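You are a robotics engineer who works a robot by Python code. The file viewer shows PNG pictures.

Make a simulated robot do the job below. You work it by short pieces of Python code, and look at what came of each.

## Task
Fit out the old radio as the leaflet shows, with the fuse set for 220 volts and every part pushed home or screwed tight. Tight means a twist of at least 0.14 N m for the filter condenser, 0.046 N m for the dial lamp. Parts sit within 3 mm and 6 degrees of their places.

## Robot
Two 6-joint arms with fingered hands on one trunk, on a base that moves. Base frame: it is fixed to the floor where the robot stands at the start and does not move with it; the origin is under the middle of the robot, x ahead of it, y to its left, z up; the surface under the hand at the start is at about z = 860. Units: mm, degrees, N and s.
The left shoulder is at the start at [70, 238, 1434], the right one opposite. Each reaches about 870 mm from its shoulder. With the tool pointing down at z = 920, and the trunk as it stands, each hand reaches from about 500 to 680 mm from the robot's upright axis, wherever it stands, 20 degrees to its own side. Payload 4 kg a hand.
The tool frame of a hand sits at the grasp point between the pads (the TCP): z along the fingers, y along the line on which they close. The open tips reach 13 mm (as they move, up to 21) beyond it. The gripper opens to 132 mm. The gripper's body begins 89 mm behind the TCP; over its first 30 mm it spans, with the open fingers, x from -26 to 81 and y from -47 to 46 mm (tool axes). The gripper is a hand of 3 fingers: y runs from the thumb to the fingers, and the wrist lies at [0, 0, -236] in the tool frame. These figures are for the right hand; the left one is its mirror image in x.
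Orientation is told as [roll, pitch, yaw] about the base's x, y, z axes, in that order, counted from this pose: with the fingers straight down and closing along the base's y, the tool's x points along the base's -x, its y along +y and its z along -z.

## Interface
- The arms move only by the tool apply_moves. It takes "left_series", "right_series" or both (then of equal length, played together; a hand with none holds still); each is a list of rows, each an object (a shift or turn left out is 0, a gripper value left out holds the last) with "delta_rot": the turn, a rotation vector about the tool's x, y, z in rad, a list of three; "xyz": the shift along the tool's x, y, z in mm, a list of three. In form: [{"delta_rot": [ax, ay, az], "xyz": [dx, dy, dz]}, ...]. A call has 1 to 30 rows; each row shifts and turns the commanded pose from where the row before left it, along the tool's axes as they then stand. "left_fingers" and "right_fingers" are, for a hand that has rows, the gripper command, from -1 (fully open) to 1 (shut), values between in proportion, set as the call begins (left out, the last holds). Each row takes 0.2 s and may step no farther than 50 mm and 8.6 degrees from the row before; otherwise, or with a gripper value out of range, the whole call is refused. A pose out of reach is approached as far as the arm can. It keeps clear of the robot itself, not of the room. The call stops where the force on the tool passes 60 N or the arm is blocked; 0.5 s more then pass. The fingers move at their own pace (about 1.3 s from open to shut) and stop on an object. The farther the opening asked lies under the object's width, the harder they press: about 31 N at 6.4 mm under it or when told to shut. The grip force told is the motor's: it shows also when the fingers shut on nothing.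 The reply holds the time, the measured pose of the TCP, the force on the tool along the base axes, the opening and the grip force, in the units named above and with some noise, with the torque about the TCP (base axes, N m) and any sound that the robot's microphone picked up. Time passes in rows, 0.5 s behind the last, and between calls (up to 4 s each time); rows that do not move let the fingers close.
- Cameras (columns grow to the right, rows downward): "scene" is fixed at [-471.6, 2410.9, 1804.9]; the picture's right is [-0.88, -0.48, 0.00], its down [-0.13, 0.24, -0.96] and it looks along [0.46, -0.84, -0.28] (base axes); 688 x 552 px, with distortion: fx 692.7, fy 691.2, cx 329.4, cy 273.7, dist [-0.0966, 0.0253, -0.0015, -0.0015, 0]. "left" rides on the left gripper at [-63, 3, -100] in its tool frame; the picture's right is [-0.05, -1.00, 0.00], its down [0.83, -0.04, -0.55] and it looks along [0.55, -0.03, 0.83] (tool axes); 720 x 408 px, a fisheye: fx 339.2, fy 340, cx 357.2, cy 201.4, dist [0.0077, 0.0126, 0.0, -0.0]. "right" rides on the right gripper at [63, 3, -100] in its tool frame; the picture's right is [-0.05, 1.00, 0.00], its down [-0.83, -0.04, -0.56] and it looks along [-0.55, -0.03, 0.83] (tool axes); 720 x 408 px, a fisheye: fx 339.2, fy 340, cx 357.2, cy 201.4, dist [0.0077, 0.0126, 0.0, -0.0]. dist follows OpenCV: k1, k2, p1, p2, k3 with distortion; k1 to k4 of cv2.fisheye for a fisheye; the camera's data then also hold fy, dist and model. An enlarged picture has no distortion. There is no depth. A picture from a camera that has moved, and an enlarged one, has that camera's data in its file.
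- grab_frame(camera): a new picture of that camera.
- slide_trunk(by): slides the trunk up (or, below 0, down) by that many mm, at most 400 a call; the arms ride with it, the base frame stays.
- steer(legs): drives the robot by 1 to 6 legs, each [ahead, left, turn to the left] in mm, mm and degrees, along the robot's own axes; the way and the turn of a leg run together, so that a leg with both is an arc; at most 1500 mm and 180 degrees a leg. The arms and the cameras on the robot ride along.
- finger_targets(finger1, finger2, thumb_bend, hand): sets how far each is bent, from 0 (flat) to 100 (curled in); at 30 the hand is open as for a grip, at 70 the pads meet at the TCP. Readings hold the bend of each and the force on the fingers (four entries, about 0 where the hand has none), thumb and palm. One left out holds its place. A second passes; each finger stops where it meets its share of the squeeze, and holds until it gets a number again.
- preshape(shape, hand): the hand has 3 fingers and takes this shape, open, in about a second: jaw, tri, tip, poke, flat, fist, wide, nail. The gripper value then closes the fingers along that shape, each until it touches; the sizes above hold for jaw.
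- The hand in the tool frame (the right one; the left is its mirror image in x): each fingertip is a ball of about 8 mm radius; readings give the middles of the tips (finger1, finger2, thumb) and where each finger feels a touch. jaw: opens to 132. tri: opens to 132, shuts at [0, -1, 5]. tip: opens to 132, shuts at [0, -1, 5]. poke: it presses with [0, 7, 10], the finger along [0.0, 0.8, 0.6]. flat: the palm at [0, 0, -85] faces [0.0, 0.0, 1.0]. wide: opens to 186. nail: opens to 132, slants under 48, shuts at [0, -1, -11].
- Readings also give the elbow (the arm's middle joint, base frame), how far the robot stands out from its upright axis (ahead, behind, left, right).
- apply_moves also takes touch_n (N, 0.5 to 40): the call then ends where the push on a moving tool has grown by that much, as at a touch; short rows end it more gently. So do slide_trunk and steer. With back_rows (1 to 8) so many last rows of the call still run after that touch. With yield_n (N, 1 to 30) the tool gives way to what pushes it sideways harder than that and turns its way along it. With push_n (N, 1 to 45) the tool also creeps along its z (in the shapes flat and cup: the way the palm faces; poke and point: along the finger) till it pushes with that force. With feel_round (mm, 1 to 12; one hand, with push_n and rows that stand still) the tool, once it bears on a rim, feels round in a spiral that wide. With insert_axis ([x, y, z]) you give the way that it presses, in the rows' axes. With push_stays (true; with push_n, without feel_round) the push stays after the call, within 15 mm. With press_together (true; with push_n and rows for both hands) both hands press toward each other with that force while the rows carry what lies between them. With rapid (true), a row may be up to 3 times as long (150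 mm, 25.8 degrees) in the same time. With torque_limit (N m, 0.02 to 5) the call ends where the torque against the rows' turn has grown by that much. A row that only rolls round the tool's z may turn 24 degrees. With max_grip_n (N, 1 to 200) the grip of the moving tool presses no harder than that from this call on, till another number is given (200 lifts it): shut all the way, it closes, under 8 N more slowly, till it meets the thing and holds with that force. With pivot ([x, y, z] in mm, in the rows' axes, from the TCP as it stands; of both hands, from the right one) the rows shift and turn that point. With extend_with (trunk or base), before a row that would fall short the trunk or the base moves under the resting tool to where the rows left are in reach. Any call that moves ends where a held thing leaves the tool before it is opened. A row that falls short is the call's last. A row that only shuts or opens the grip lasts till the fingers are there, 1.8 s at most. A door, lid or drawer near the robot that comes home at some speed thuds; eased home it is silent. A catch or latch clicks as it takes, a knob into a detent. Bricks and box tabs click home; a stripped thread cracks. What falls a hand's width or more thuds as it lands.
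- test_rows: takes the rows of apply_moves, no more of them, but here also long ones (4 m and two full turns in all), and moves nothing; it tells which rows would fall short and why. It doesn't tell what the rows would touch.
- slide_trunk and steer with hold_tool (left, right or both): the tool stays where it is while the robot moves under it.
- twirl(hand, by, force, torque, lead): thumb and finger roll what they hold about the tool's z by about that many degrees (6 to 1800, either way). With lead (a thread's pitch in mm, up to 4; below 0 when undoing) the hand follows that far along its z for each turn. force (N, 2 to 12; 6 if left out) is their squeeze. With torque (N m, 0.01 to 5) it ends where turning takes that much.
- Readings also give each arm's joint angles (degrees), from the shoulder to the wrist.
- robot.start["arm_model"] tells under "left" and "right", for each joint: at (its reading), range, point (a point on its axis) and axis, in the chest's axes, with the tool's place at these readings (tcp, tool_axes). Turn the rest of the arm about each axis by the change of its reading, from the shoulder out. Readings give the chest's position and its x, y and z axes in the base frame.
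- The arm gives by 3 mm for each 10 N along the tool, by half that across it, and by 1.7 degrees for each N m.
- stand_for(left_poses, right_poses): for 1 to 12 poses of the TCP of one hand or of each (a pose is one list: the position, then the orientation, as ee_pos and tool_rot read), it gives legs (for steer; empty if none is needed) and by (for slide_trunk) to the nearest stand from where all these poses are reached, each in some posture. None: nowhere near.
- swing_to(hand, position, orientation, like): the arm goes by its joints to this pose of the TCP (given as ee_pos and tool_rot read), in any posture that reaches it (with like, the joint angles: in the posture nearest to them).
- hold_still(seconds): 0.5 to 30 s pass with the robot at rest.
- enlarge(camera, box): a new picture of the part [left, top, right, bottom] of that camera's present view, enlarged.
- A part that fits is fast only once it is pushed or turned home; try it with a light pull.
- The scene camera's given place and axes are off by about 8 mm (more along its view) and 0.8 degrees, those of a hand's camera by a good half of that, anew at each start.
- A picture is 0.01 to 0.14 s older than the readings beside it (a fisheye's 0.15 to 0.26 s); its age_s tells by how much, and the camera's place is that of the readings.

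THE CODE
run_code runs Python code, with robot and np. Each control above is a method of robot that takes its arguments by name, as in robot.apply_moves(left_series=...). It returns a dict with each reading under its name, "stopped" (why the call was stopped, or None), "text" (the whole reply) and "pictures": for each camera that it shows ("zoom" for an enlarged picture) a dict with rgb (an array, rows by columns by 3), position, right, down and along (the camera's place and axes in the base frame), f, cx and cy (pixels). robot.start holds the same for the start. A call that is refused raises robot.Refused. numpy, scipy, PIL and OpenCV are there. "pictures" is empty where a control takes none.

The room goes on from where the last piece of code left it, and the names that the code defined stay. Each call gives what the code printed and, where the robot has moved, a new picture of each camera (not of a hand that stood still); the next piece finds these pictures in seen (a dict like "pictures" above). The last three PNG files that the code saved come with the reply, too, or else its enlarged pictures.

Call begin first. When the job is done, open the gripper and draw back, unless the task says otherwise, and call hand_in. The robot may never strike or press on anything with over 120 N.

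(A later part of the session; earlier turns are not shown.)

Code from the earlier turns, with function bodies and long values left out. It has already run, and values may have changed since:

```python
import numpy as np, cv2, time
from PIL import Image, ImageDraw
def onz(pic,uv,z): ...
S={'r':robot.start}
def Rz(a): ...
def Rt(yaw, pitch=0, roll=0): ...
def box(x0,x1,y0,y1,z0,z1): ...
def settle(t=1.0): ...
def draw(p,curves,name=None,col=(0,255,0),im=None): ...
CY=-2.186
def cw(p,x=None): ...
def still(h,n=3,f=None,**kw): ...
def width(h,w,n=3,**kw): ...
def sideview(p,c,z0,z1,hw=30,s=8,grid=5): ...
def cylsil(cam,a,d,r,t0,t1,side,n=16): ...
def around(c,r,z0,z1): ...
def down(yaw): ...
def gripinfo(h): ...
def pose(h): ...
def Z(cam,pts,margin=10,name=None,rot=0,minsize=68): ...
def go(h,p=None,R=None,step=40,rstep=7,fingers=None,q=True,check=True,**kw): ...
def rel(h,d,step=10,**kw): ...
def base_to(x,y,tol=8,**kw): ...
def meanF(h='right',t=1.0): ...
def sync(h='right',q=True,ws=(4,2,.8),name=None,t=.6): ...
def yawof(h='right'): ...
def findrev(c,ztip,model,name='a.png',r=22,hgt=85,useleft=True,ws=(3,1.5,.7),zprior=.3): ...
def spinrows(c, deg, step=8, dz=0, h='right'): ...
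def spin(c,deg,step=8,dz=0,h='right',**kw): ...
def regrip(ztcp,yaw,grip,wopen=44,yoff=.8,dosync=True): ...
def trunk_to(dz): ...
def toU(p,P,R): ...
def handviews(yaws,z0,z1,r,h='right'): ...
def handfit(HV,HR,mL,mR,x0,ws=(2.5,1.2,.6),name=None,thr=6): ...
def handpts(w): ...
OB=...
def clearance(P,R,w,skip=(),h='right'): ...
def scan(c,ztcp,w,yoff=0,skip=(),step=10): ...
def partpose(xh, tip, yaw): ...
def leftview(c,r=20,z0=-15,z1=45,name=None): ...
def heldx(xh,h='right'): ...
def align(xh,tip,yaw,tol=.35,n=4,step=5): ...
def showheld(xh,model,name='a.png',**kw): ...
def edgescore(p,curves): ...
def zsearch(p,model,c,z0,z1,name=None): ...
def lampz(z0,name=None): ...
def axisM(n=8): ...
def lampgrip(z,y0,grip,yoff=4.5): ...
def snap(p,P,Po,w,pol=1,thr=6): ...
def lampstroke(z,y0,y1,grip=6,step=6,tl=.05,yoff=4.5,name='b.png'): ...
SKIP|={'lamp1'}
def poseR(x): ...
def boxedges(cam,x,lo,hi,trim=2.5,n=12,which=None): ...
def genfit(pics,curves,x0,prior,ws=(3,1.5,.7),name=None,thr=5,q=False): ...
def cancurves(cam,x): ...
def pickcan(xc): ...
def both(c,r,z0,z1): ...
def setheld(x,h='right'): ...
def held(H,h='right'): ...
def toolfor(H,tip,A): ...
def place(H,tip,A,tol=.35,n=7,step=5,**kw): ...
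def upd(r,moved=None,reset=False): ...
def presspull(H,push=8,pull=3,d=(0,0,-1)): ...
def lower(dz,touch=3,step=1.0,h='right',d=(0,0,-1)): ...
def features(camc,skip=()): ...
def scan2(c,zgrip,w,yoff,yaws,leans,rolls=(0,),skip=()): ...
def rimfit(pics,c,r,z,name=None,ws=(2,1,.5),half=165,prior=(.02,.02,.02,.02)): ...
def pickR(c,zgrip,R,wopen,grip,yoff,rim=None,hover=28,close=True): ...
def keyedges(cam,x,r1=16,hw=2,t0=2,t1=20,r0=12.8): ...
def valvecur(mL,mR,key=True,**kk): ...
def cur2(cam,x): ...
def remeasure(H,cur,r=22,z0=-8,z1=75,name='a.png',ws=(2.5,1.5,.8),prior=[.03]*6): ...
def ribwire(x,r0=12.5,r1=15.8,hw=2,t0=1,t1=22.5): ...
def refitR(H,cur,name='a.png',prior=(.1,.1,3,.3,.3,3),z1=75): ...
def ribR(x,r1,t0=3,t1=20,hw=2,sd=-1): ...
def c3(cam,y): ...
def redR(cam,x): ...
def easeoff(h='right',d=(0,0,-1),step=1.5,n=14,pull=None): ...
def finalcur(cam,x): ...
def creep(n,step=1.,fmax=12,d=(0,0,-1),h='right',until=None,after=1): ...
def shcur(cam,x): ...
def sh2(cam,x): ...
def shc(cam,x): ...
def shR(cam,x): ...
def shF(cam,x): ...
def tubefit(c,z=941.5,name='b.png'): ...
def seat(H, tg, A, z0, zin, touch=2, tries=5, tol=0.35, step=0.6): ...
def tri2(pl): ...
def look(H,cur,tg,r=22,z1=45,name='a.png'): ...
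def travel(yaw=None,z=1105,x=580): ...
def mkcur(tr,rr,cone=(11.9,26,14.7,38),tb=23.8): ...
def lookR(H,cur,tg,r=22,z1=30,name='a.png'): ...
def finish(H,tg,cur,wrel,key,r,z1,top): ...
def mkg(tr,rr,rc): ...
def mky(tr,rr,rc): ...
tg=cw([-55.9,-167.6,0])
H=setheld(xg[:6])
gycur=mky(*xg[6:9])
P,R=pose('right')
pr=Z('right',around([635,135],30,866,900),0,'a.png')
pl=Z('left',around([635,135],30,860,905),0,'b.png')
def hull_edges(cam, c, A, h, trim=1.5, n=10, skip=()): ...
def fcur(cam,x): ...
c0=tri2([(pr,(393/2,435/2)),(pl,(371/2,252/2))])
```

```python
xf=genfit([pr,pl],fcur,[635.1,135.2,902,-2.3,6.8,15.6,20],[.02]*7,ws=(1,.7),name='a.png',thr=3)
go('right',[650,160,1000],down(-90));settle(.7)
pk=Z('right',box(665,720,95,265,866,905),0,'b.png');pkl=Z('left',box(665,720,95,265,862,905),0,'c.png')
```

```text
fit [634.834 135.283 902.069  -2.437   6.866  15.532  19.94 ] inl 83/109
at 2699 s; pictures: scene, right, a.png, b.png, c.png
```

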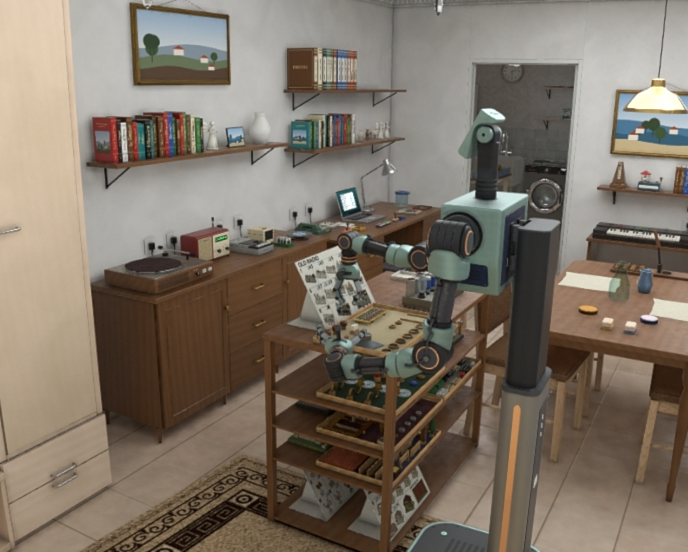

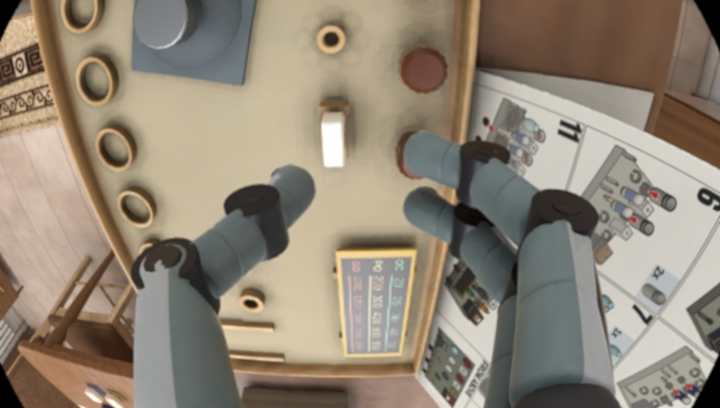

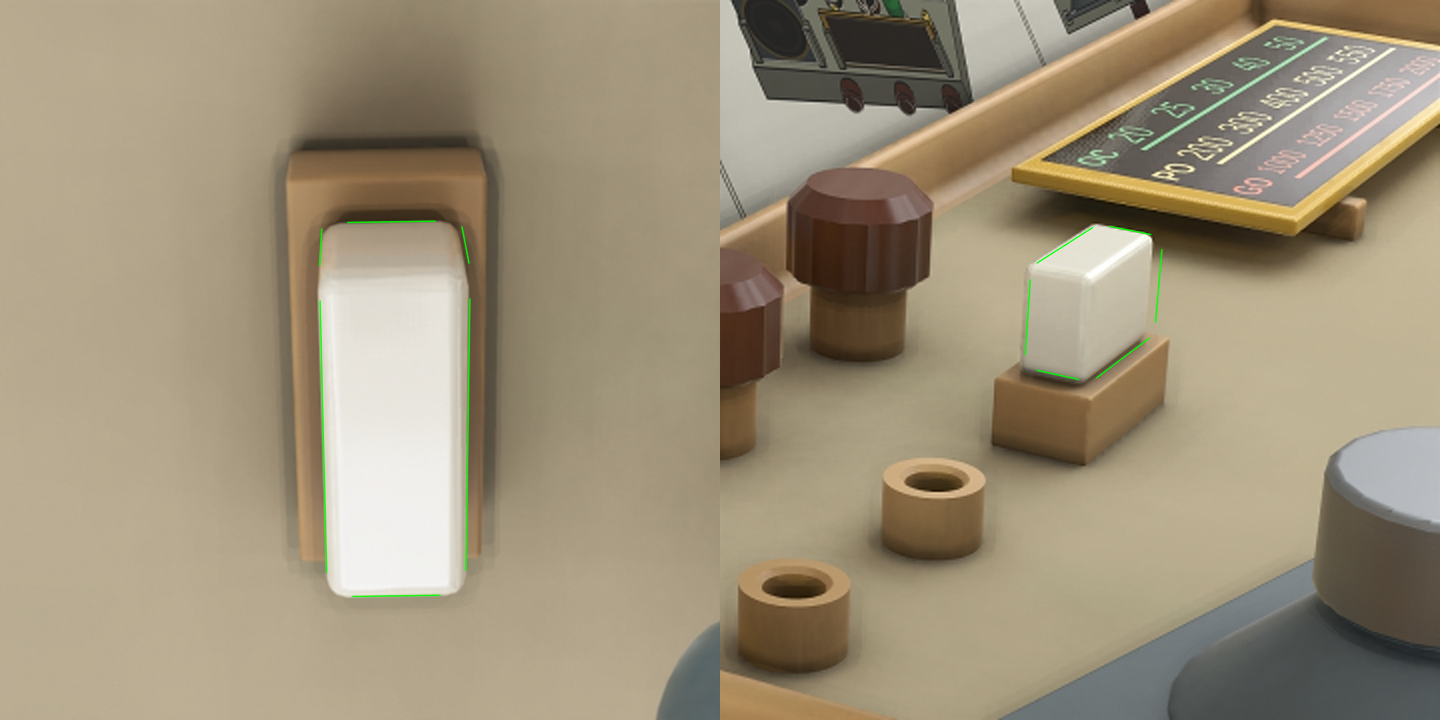

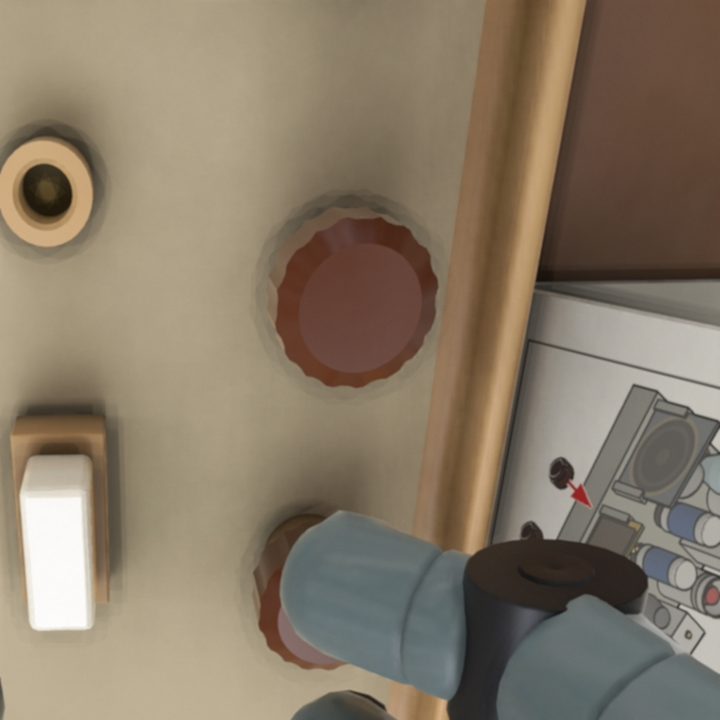

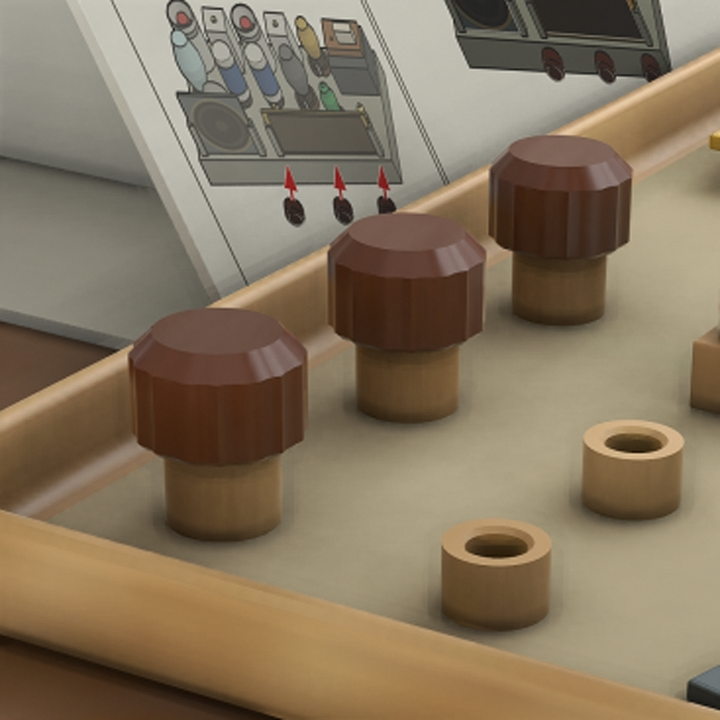

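```python
k2=tri2([(pk,(360/2,308/2)),(pkl,(407/2,231/2))]);print(k2,onz(pk,[300,308],k2[2]),onz(pk,[421,308],k2[2]),onz(pk,[277,303],k2[2]-5),onz(pk,[437,300],k2[2]-5))
k1=onz(pkl,[561,152],k2[2]);k3=onz(pkl,[218,331],k2[2]);print(k1,k3)
Image.fromarray(sideview(pkl,k2,860,915,25,12,5)).save('a.png')
def knobclear(P,R,w,k,top):
    Hh=handpts(w);X=Hh[:,:3]@R.T+P;dh=np.hypot(X[:,0]-k[0],X[:,1]-k[1])
    prof=np.array([[r,top] for r in np.linspace(0,11.5,8)]+[[11.5+4.5*s,top-5*s] for s in np.linspace(0,1,6)]+[[16,top-5-s] for s in range(16)])
    return (np.hypot(dh[:,None]-prof[:,0],X[:,2:3]-prof[:,1]).min(1)-Hh[:,3]).min()
for z in (897,899,901):
    print(z,[round(knobclear(np.array([634.8,135.3,z]),Rt(-92.4),w,k1,k2[2]-1.5),1) for w in (10,16,20,24)])
```

```text
[692.753 181.294 901.17 ] [680.823 181.265 901.17 ] [702.355 180.103 901.17 ] [677.332 181.324 896.17 ] [706.394 180.271 896.17 ]
[691.238 121.408 901.17 ] [696.309 243.424 901.17 ]
897 [np.float64(5.1), np.float64(3.3), np.float64(2.0), np.float64(0.8)]
899 [np.float64(6.4), np.float64(4.6), np.float64(3.4), np.float64(2.2)]
901 [np.float64(7.8), np.float64(5.9), np.float64(4.7), np.float64(3.6)]
at 2699 s; pictures: a.png
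```

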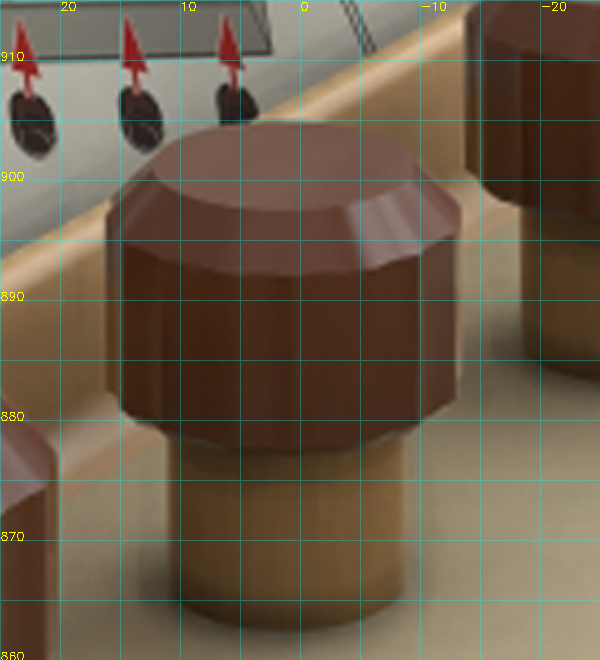

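```python
width('right',20)
def fusefit(x0,name='b.png'):
    p=Z('right',around(x0[:2],22,880,902),3)
    return genfit([p],lambda cam,x:fcur(cam,np.r_[x,6.8,15.5,20]),x0,[.02,.02,1,.05],ws=(2,1.2,.7),name=name,thr=3)
Rf=down(-92.4);x=np.r_[xf[:2],900.5,-2.4]
go('right',[x[0],x[1],960],Rf);go('right',[x[0],x[1],925],Rf,step=8);settle(.7)
x=fusefit(x);go('right',[x[0]+.3,x[1],915],Rf,step=5)
r=go('right',[x[0]+.3,x[1],898.5],Rf,step=2,touch_n=2.5);print(r['stopped']);settle(.6)
x=fusefit(x);P,R=pose('right');print(x[:3]-P,x[3]-yawof()-90)
pl=Z('left',around(x[:2],45,866,920),0,'a.png')
```

```text
fit [635.43  135.371 900.419  -2.254] inl 55/60
None
fit [634.997 135.354 900.199  -2.327] inl 50/59
[-0.697  0.203  1.8  ] 0.07323380118219802
at 2707 s; pictures: scene, right, b.png, a.png
```

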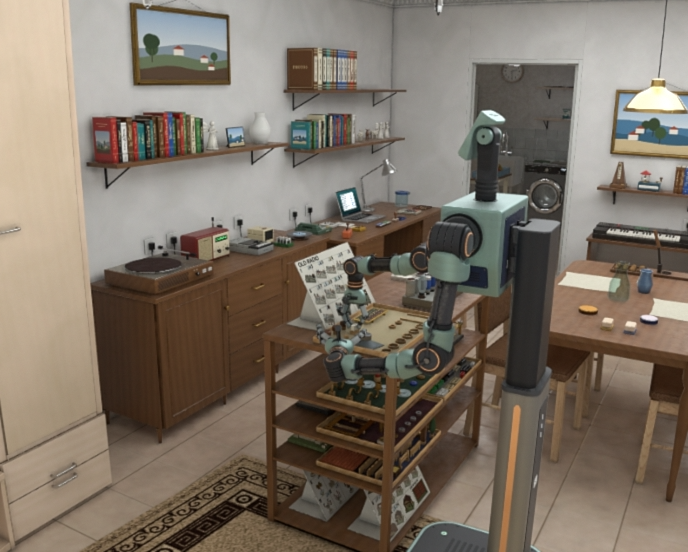

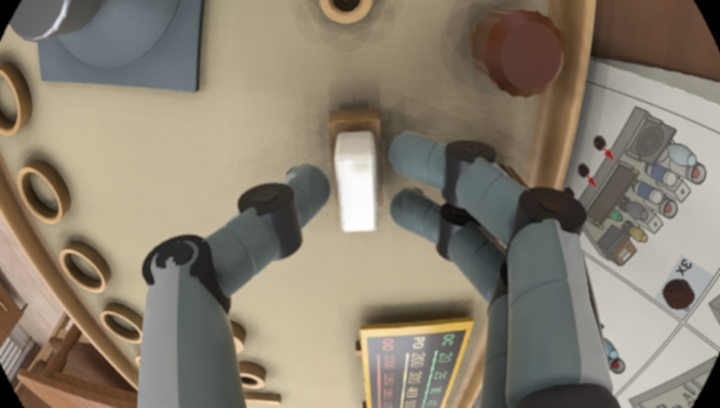

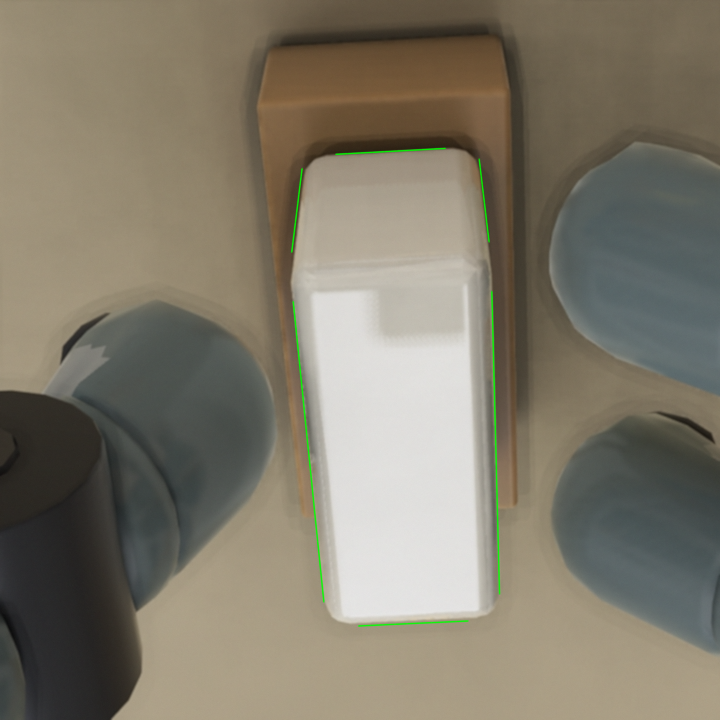

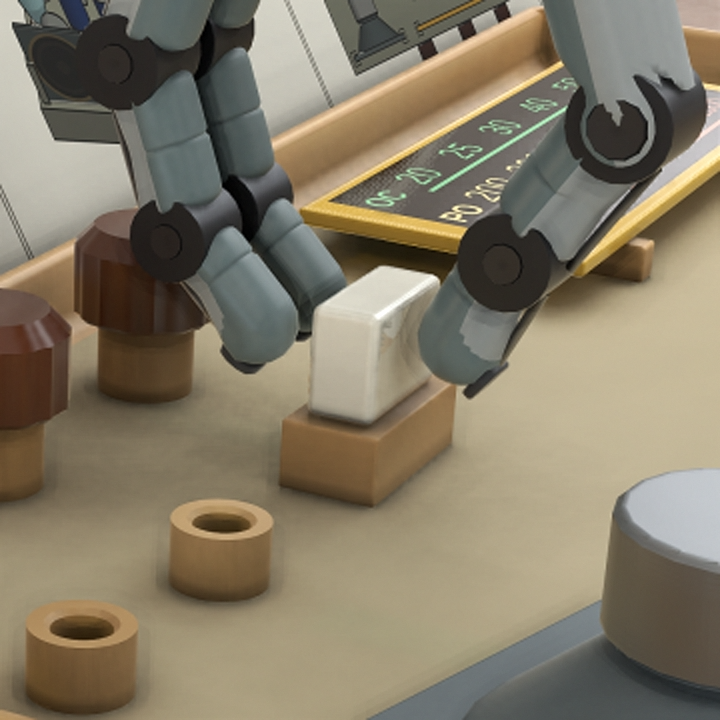

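```python
rel('right',[-.5,0,.5],check=False)
still('right',7,1.0,max_grip_n=20);still('right',4);gripinfo('right');print(meanF(t=.5))
r=rel('right',[0,0,16],1.5,touch_n=8);print(r['stopped'],meanF());gripinfo('right')
go('right',[620,140,1000],Rf,step=10);settle(.6)
P,R=pose('right');pl=Z('left',around(P,25,P[2]-38,P[2]+10),0,'a.png')
go('right',[590,160,1000],down(-155));settle(.6)
P,R=pose('right');pl=Z('left',around(P,25,P[2]-38,P[2]+10),0,'b.png');pr=Z('right',around(P,22,P[2]-38,P[2]+5),0,'c.png')
```

```text
w 9.6 g 19.9 ff [9.3, 9.3, 0.1, 0.0, 18.6, 0.0] tips [[12.1, 11.8, 4.3], [-12.2, 12.1, 5.2], [-0.1, -13.4, 3.5]]
[-0.2  -0.12 -0.17]
None [0.34 0.08 0.03]
w 8.9 g 20.2 ff [9.2, 9.7, 0.0, 0.1, 18.9, 0.1] tips [[12.1, 11.8, 4.3], [-12.2, 12.1, 5.2], [-0.1, -13.4, 3.5]]
at 2721 s; pictures: scene, right, a.png, b.png, c.png
```

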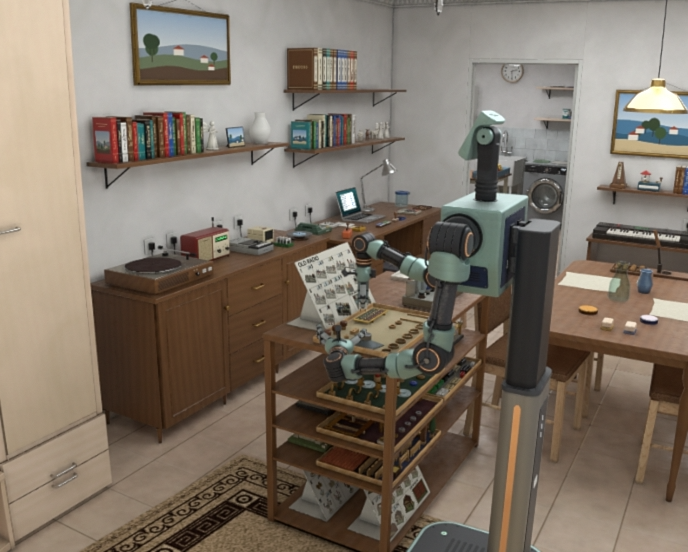

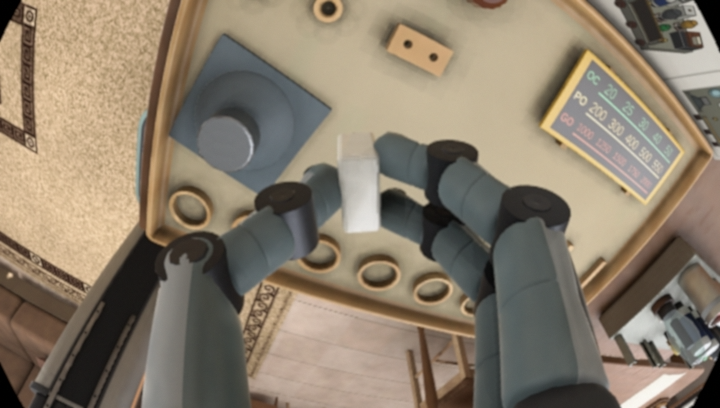

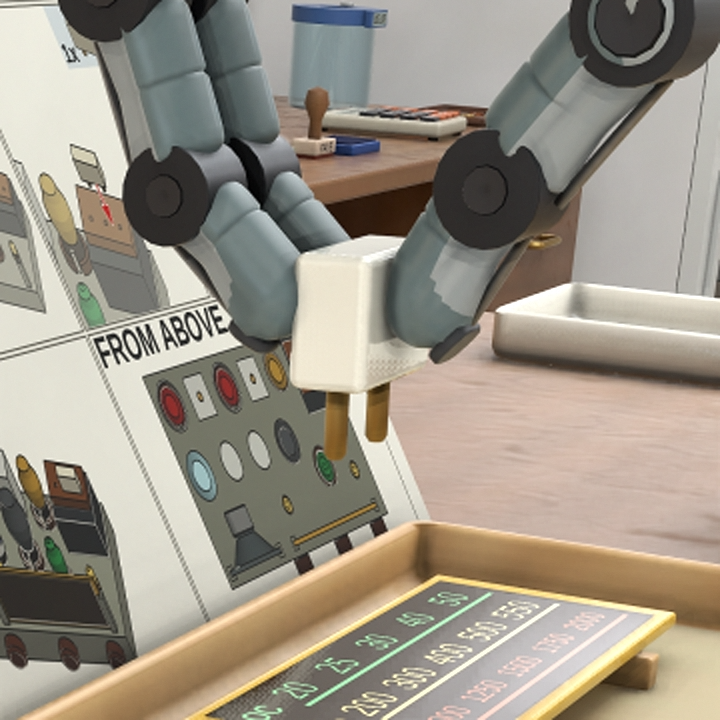

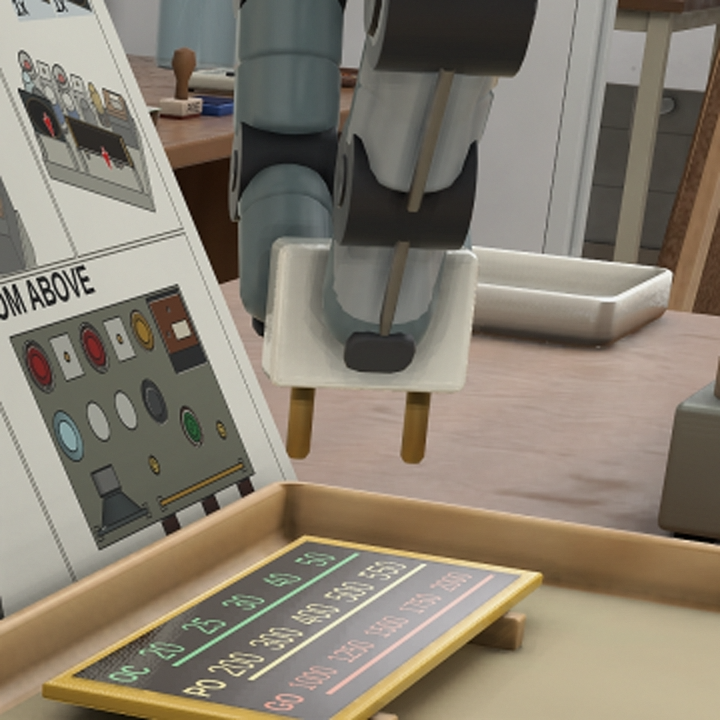

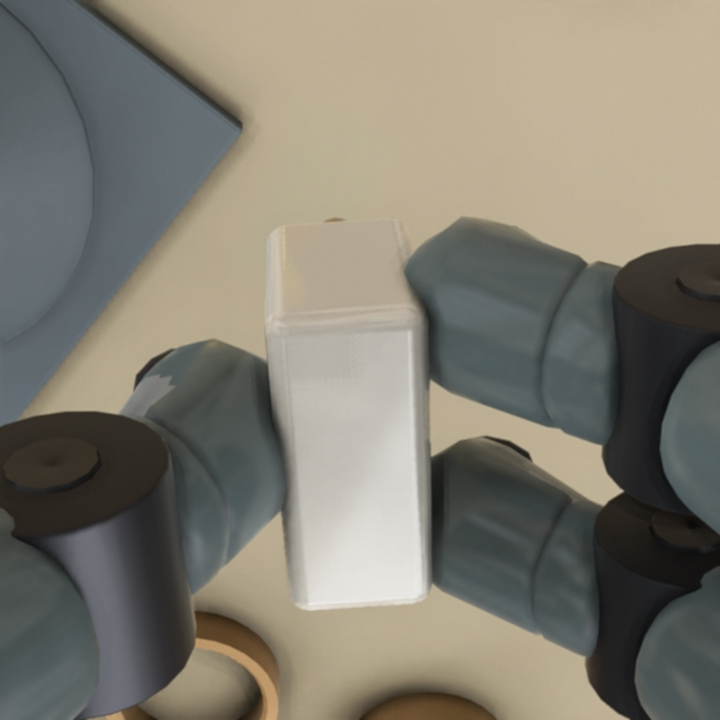

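```python
go('right',[580,165,1020],down(-92.4));trunk_to(50);travel(-92.4)
base_to(0,-285);sync()
tg=cw([-9,-273.88,60.7]);P,R=pose('right')
go('right',[tg[0],tg[1],tg[2]+55],down(-92.2))
def fusecur(cam,x,dim):
    hw,hl,z0,z1,rp=dim;A=poseR(x);left=np.hypot(*(cam-x[:3])[:2])>120
    out=hull_edges(cam,x[:3]+A[:,2]*(z0+z1)/2,A,[hw,hl,(z1-z0)/2],trim=2.5,n=8)
    if left:
        for s in (-1,1):
            a=x[:3]+A[:,1]*9.5*s
            for sd in (-1,1): out.append(cylsil(cam,a,A[:,2],rp,1.2,z0-4.5,sd))
            v=cam-a;v-=A[:,2]*(v@A[:,2]);e=v/np.linalg.norm(v);f=np.cross(A[:,2],e);an=np.radians(np.linspace(-40,40,6));o=np.cos(an)[:,None]*e+np.sin(an)[:,None]*f
            Pp=a+(rp-.3)*o;out.append((Pp,Pp+o))
    return out
P,R=pose('right');pics=both(P,20,-36,8);P,R=pose('right')
x0=np.r_[P+R@[0,-.5,32],0,0,yawof()+90]
xg=genfit(pics,lambda cam,x:fusecur(cam,x[:6],x[6:]),np.r_[x0,6.6,15.6,12,34,2],[.03]*6+[.3,.3,.1,.1,1],ws=(2.5,1.5,.8),name='a.png',thr=3);print(xg[:3]-tg)
```

```text
base [0.3, -288.0, -0.1]
fit [ 562.979 -589.774  989.757    0.547    0.525   -2.896    6.396   15.58    12.658   33.314    1.917] inl 123/151
[-1.857 -1.218 24.957]
at 2735 s; pictures: scene, right, left, a.png
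```

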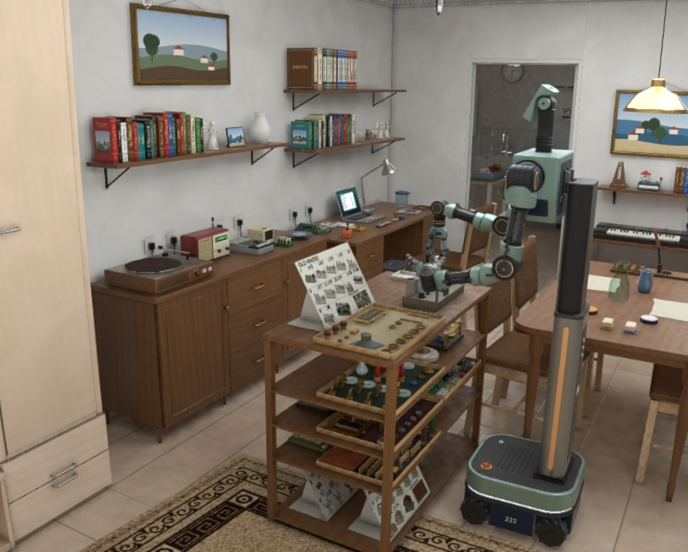

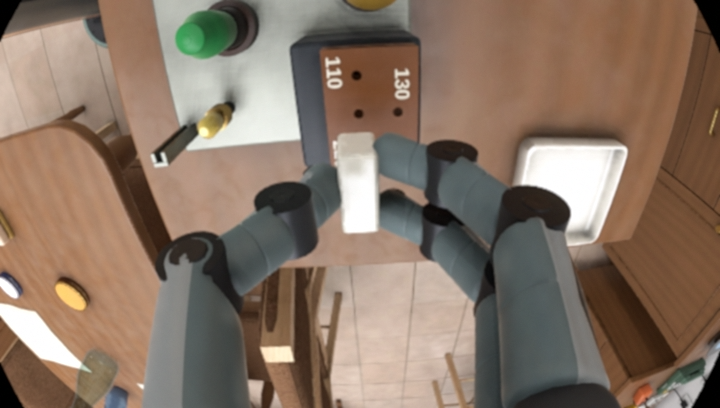

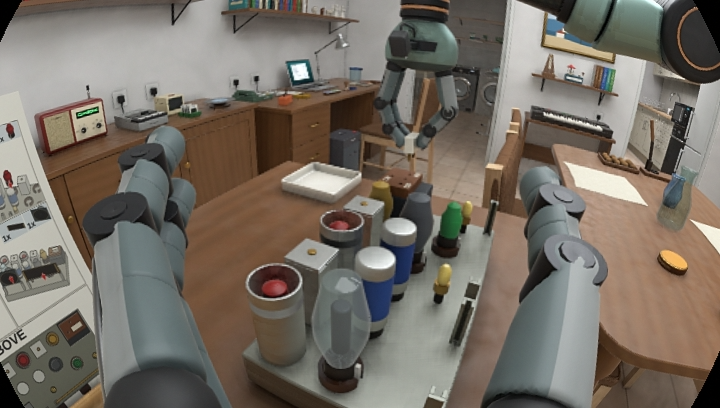

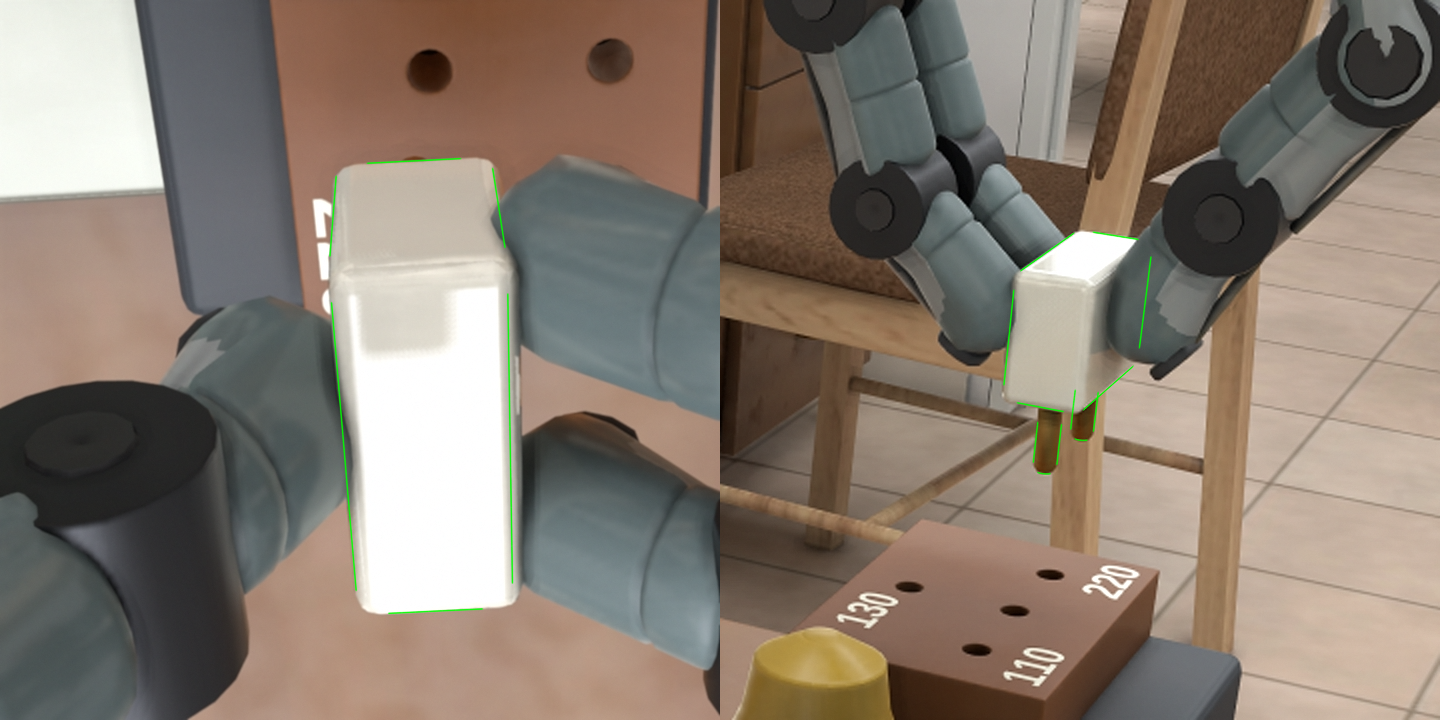

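```python
xg=genfit(pics,lambda cam,x:fusecur(cam,x[:6],x[6:]),np.r_[xg[:6]+[.2,0,0,0,0,0],6.7,15.6,12.6,33.3,1.95],[.03]*6+[2,.3,.1,.1,1],ws=(1.2,.7),name=None,thr=3)
FD=xg[6:].copy();fcu=lambda cam,x:fusecur(cam,x,FD)
H=setheld(xg[:6]);A=poseR([0,0,0,0,0,CY])
place(H,tg+[0,0,8],A,tol=.5,n=2,step=3,touch_n=3)
H,pics=remeasure(H,fcu,r=20,z0=-10,z1=38,ws=(1.2,.7),name='b.png');print(held(H)[:3]-tg,held(H)[3:])
place(H,tg+[0,0,2],A,tol=.25,n=4,step=2,touch_n=2)
pics=both(tg,16,-2,14);xx=held(H);print(xx[:3]-tg)
holes=[cw(np.array([[u+2.3*np.cos(a),v+2.3*np.sin(a),60.7] for a in np.linspace(0,6.3,20)])) for u,v in ((-9,-264.4),(-9,-283.35))]
Image.fromarray(np.hstack([draw(p,[P for P,Po in fcu(p['position'],xx)]+holes) for p in pics])).save('a.png')
```

```text
fit [ 562.967 -589.745  989.76     0.707    0.526   -2.758    6.54    15.664   12.995   33.247    1.916] inl 127/149
placed [-0.277  0.273  0.395] [ 0.35   0.287 -2.221] 1
fit [ 564.628 -588.128  973.096    0.288   -0.013   -2.232] inl 116/140
change [ 0.05  0.08 -0.11 -0.06 -0.3  -0.02]
[-0.209  0.429  8.296] [ 0.288 -0.013 -2.232]
placed [ 0.192 -0.256 -0.329] [ 0.017 -0.339 -2.236] 3
[ 0.213 -0.274  1.731]
at 2745 s; pictures: scene, right, b.png, a.png
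```

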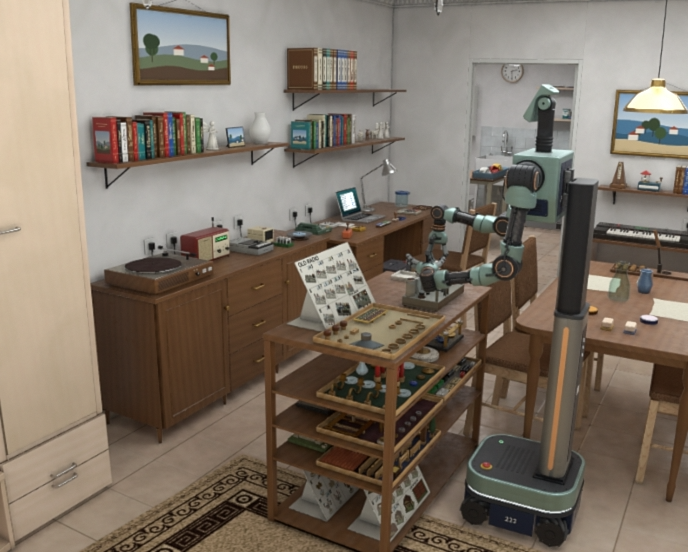

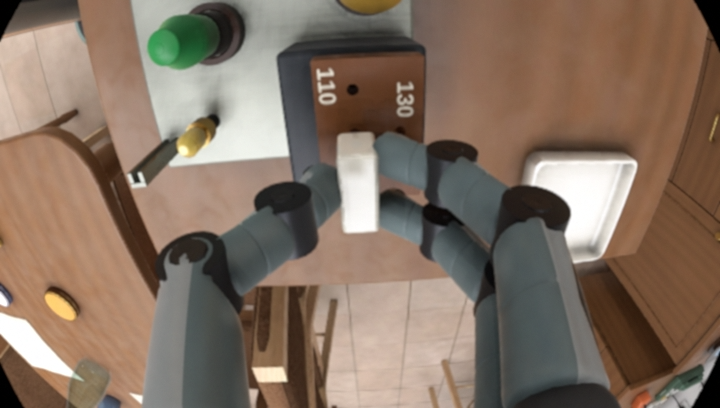

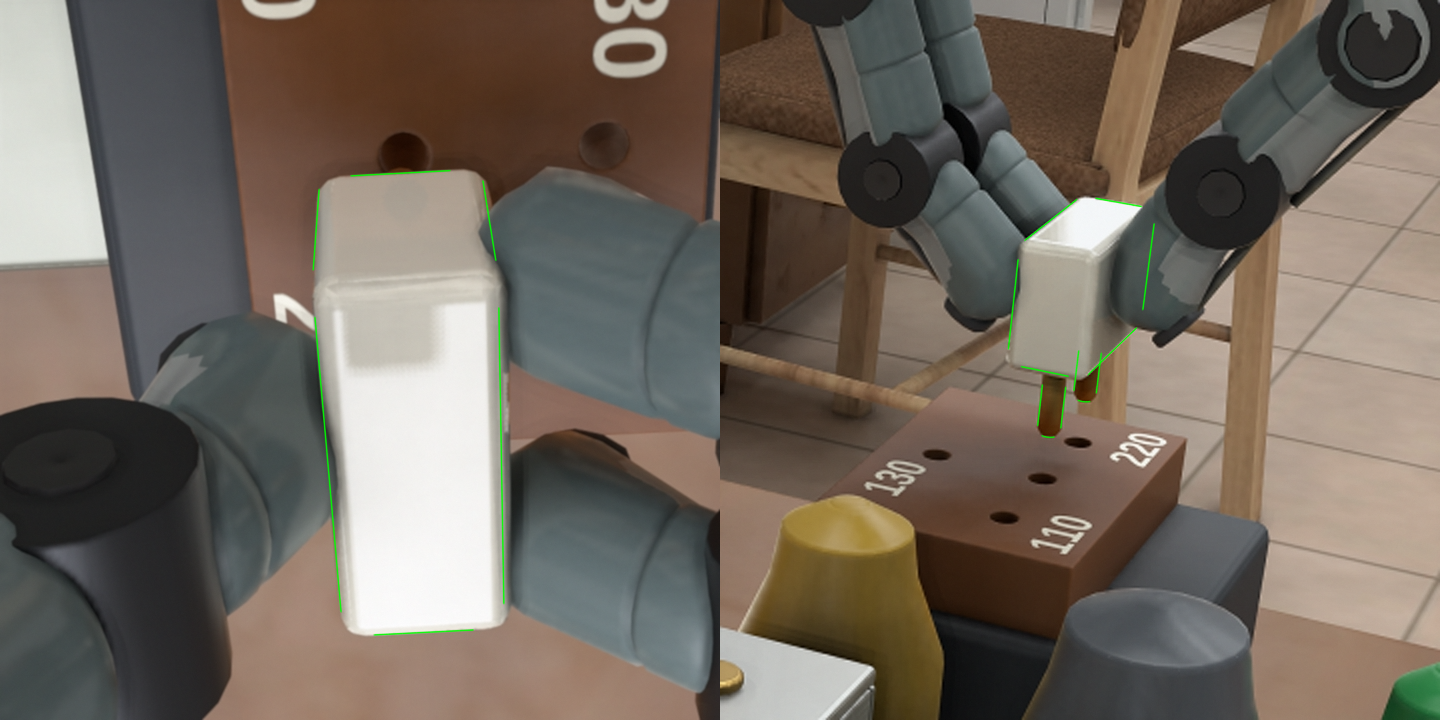

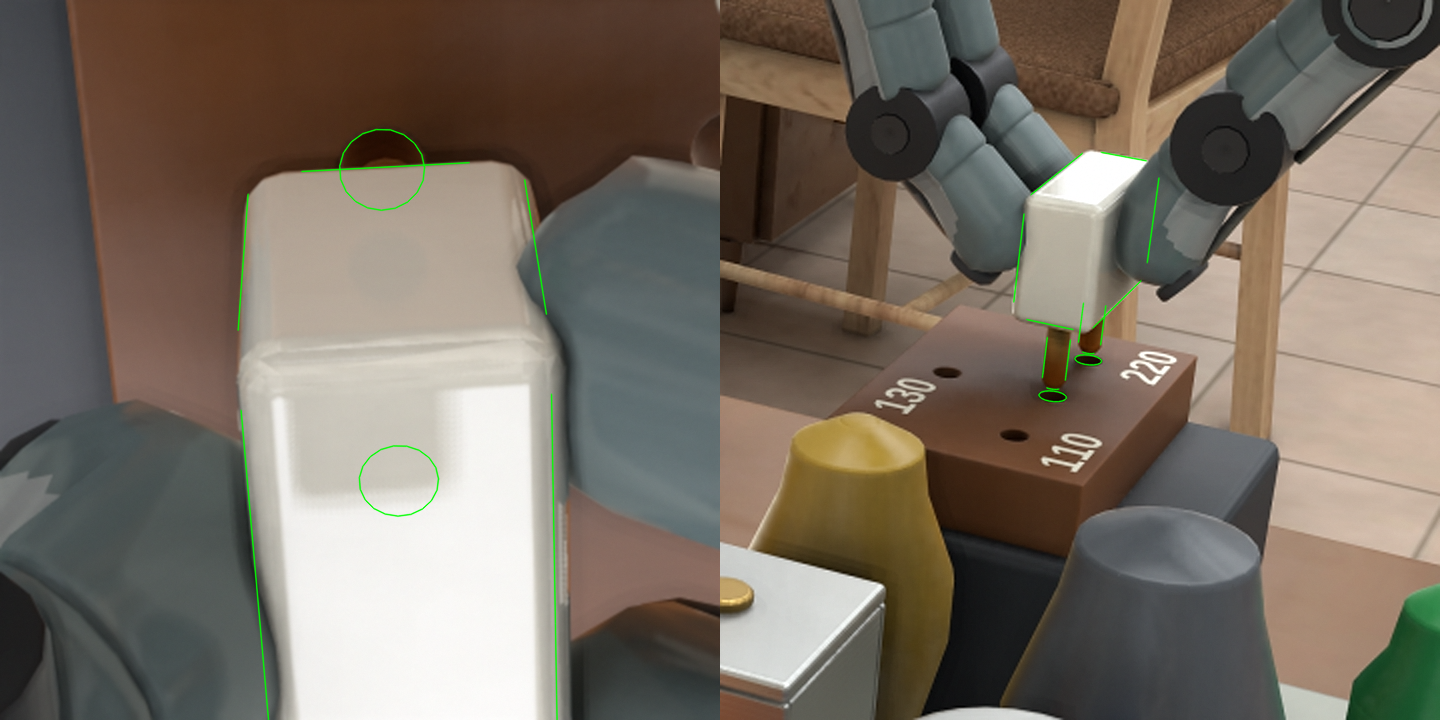

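```python
r=lower(6,2.5,.5);sync();print(held(H)[:3]-tg,meanF());gripinfo('right')
pics=both(tg,16,-2,14);xx=held(H)
Image.fromarray(np.hstack([draw(p,[P for P,Po in fcu(p['position'],xx)]) for p in pics])).save('a.png')
```

```text
moved [-0.1 -0.1 -6. ] F [0.0, 0.1, -0.5] stop 
[ 0.013  0.252 -4.604] [ 0.23 -0.17 -0.39]
w 9.1 g 20.4 ff [9.4, 10.5, 0.1, 0.0, 20.0, 0.1] tips [[12.1, 11.8, 4.3], [-12.2, 12.1, 5.2], [-0.1, -13.4, 3.5]]
at 2750 s; pictures: scene, right, a.png
```

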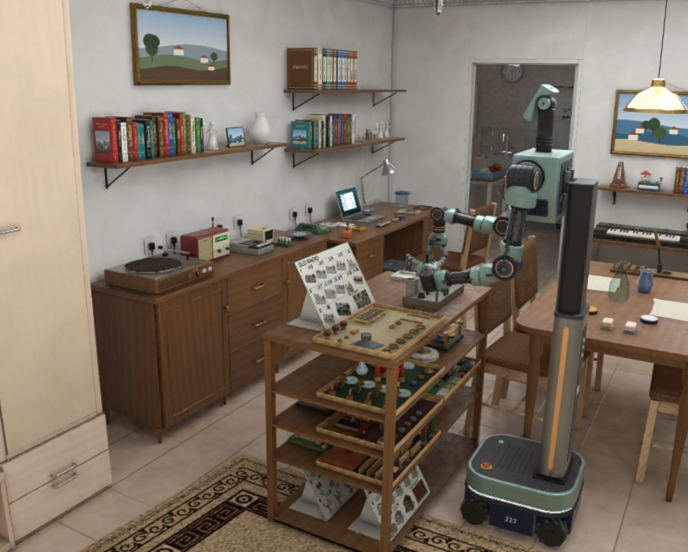

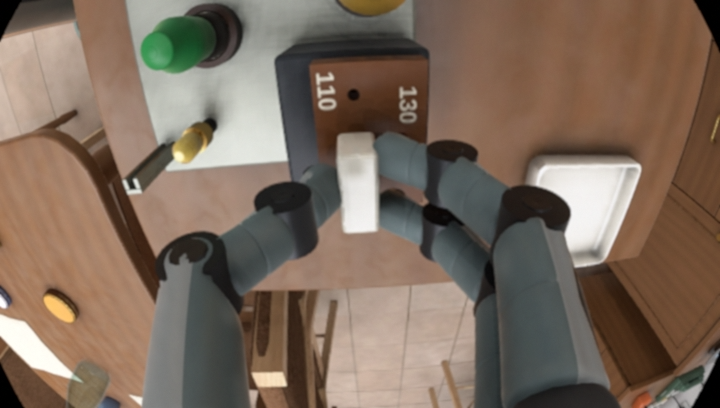

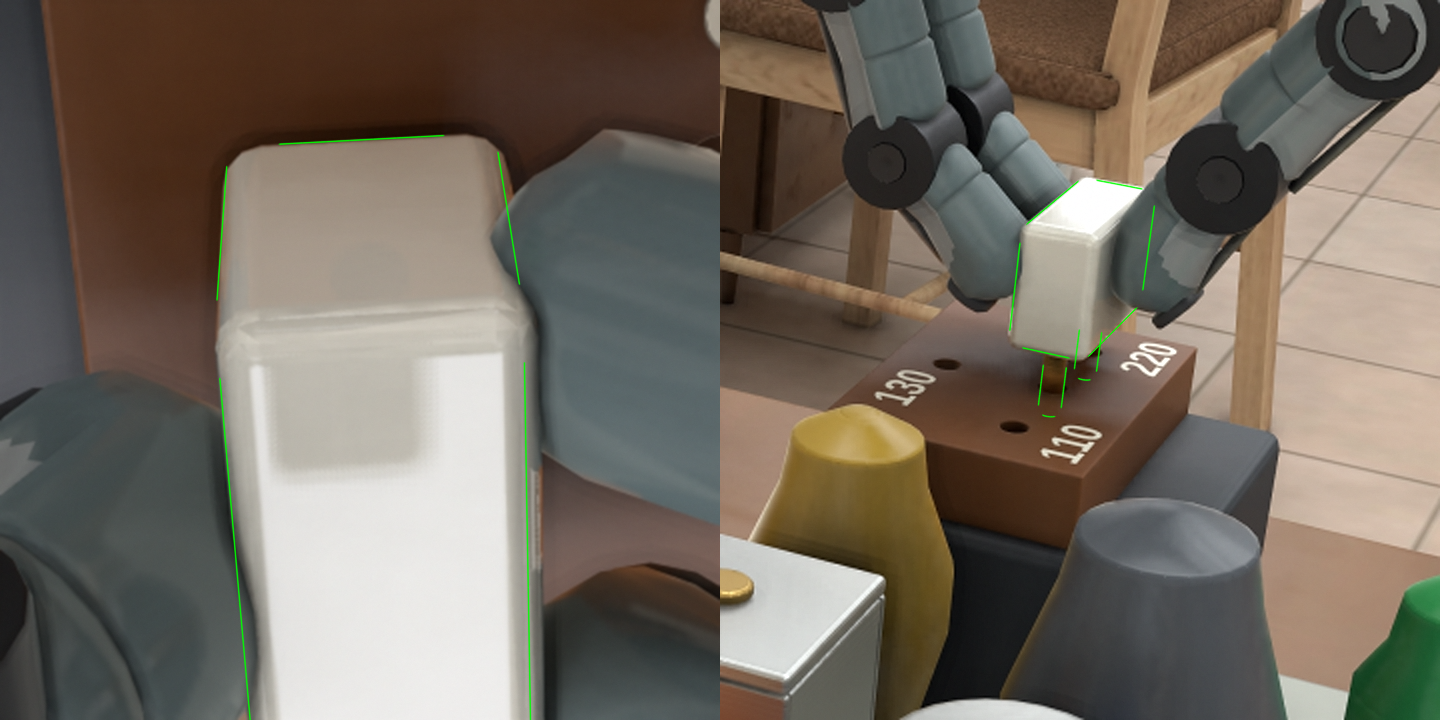

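```python
ok=creep(20,1.2,16,until='snap',after=1);sync();print(ok,held(H)[:3]-tg);gripinfo('right')
pics=both(tg,16,-2,14);xx=held(H)
Image.fromarray(np.hstack([draw(p,[P for P,Po in fcu(p['position'],xx)]) for p in pics])).save('a.png')
```

```text
0 [-0.2 -0.1  0.4] z 992.2 w 9.1
1 [ 0.1  0.1 -0.1] z 989.8 w 9.1
2 [-0.3  0.2 -0.2] z 989.9 w 9.1
3 [ 0.2 -0.   0.1] z 987.6 w 9.1
4 [ 0.4  0.1 -0.1] z 987.6 w 9.5
5 [ 0.   0.3 -0.1] z 985.6 w 9.5
   ** t=2757.8 heard: snap
6 [-2.2  0.1  1.4] z 985.2 w 9.5
7 [-1.2 -0.4  3.7] z 985.0 w 9.5
True [ -0.007   0.08  -12.042]
w 9.5 g 20.2 ff [9.6, 9.5, 0.0, 0.0, 20.6, 0.1] tips [[12.1, 11.8, 4.3], [-12.2, 12.1, 5.2], [-0.1, -13.4, 3.5]]
at 2761 s; pictures: scene, right, a.png
```

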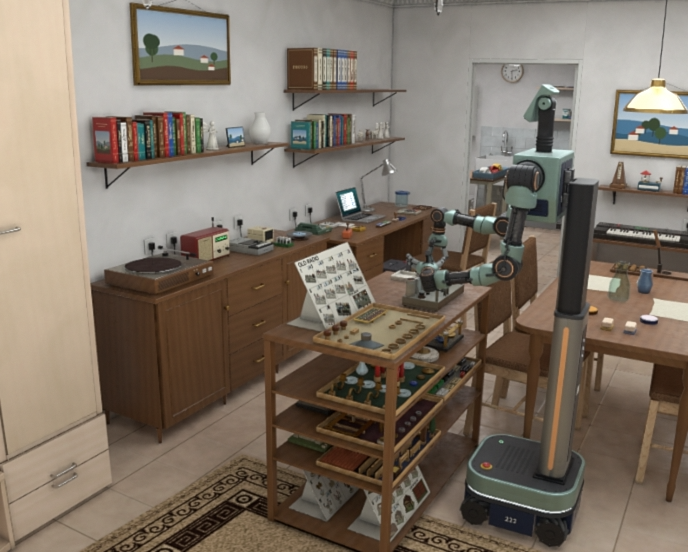

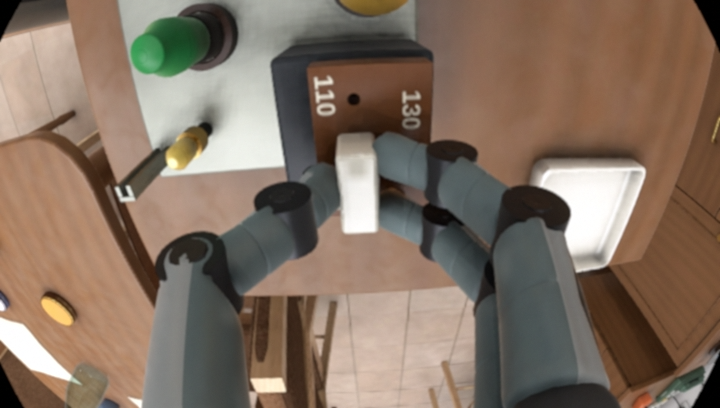

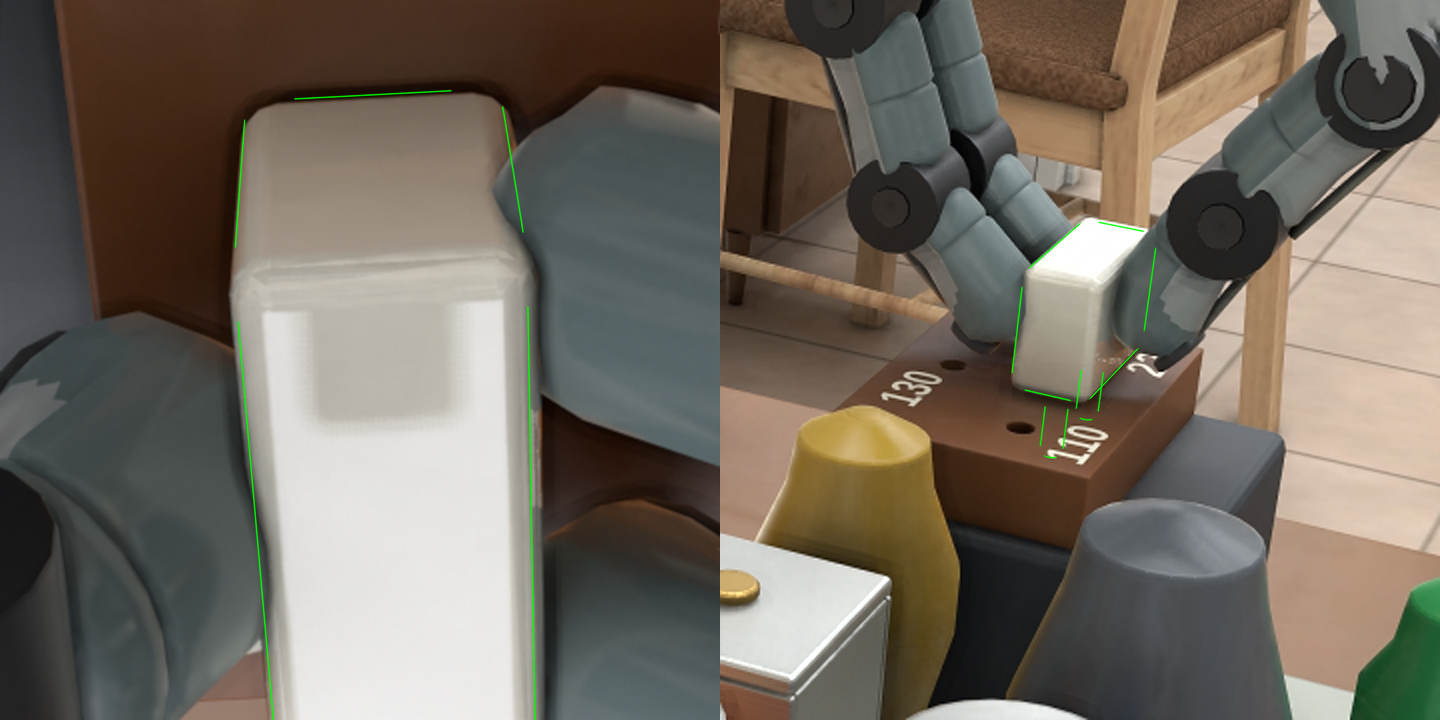

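```python
creep(4,1.2,8);F=easeoff(pull=2.5,n=12);sync();print(held(H)[:3]-tg)
rel('right',[0,0,-1.5],check=False)
width('right',30,5);rel('right',[0,0,45],6,touch_n=4)
OB['fuse']=('box',-16,-2,-290,-258,83)
pics=both(tg,26,-2,24)
x=genfit(pics,lambda cam,x:fusecur(cam,x,FD)[:6],np.r_[tg-[0,0,12],0,0,CY],[.05]*6,ws=(1.5,.8),name='a.png',thr=3);print(x[:3]-tg)
SKIP.update({'hC','h220'})
```

```text
0 [-3.2 -0.1  4.6] z 984.9 w 9.3
1 [-2.9 -1.   6.2] z 984.8 w 9.4
2 [-4.  -1.4  9.5] z 984.9 w 9.8
eased 7 [-1.6 -0.3 -4.1]
[ -0.305   0.116 -11.471]
fit [ 565.015 -588.612  953.212   -0.712    0.176   -2.142] inl 66/92
[  0.178  -0.056 -11.588]
at 2779 s; pictures: scene, right, a.png
```

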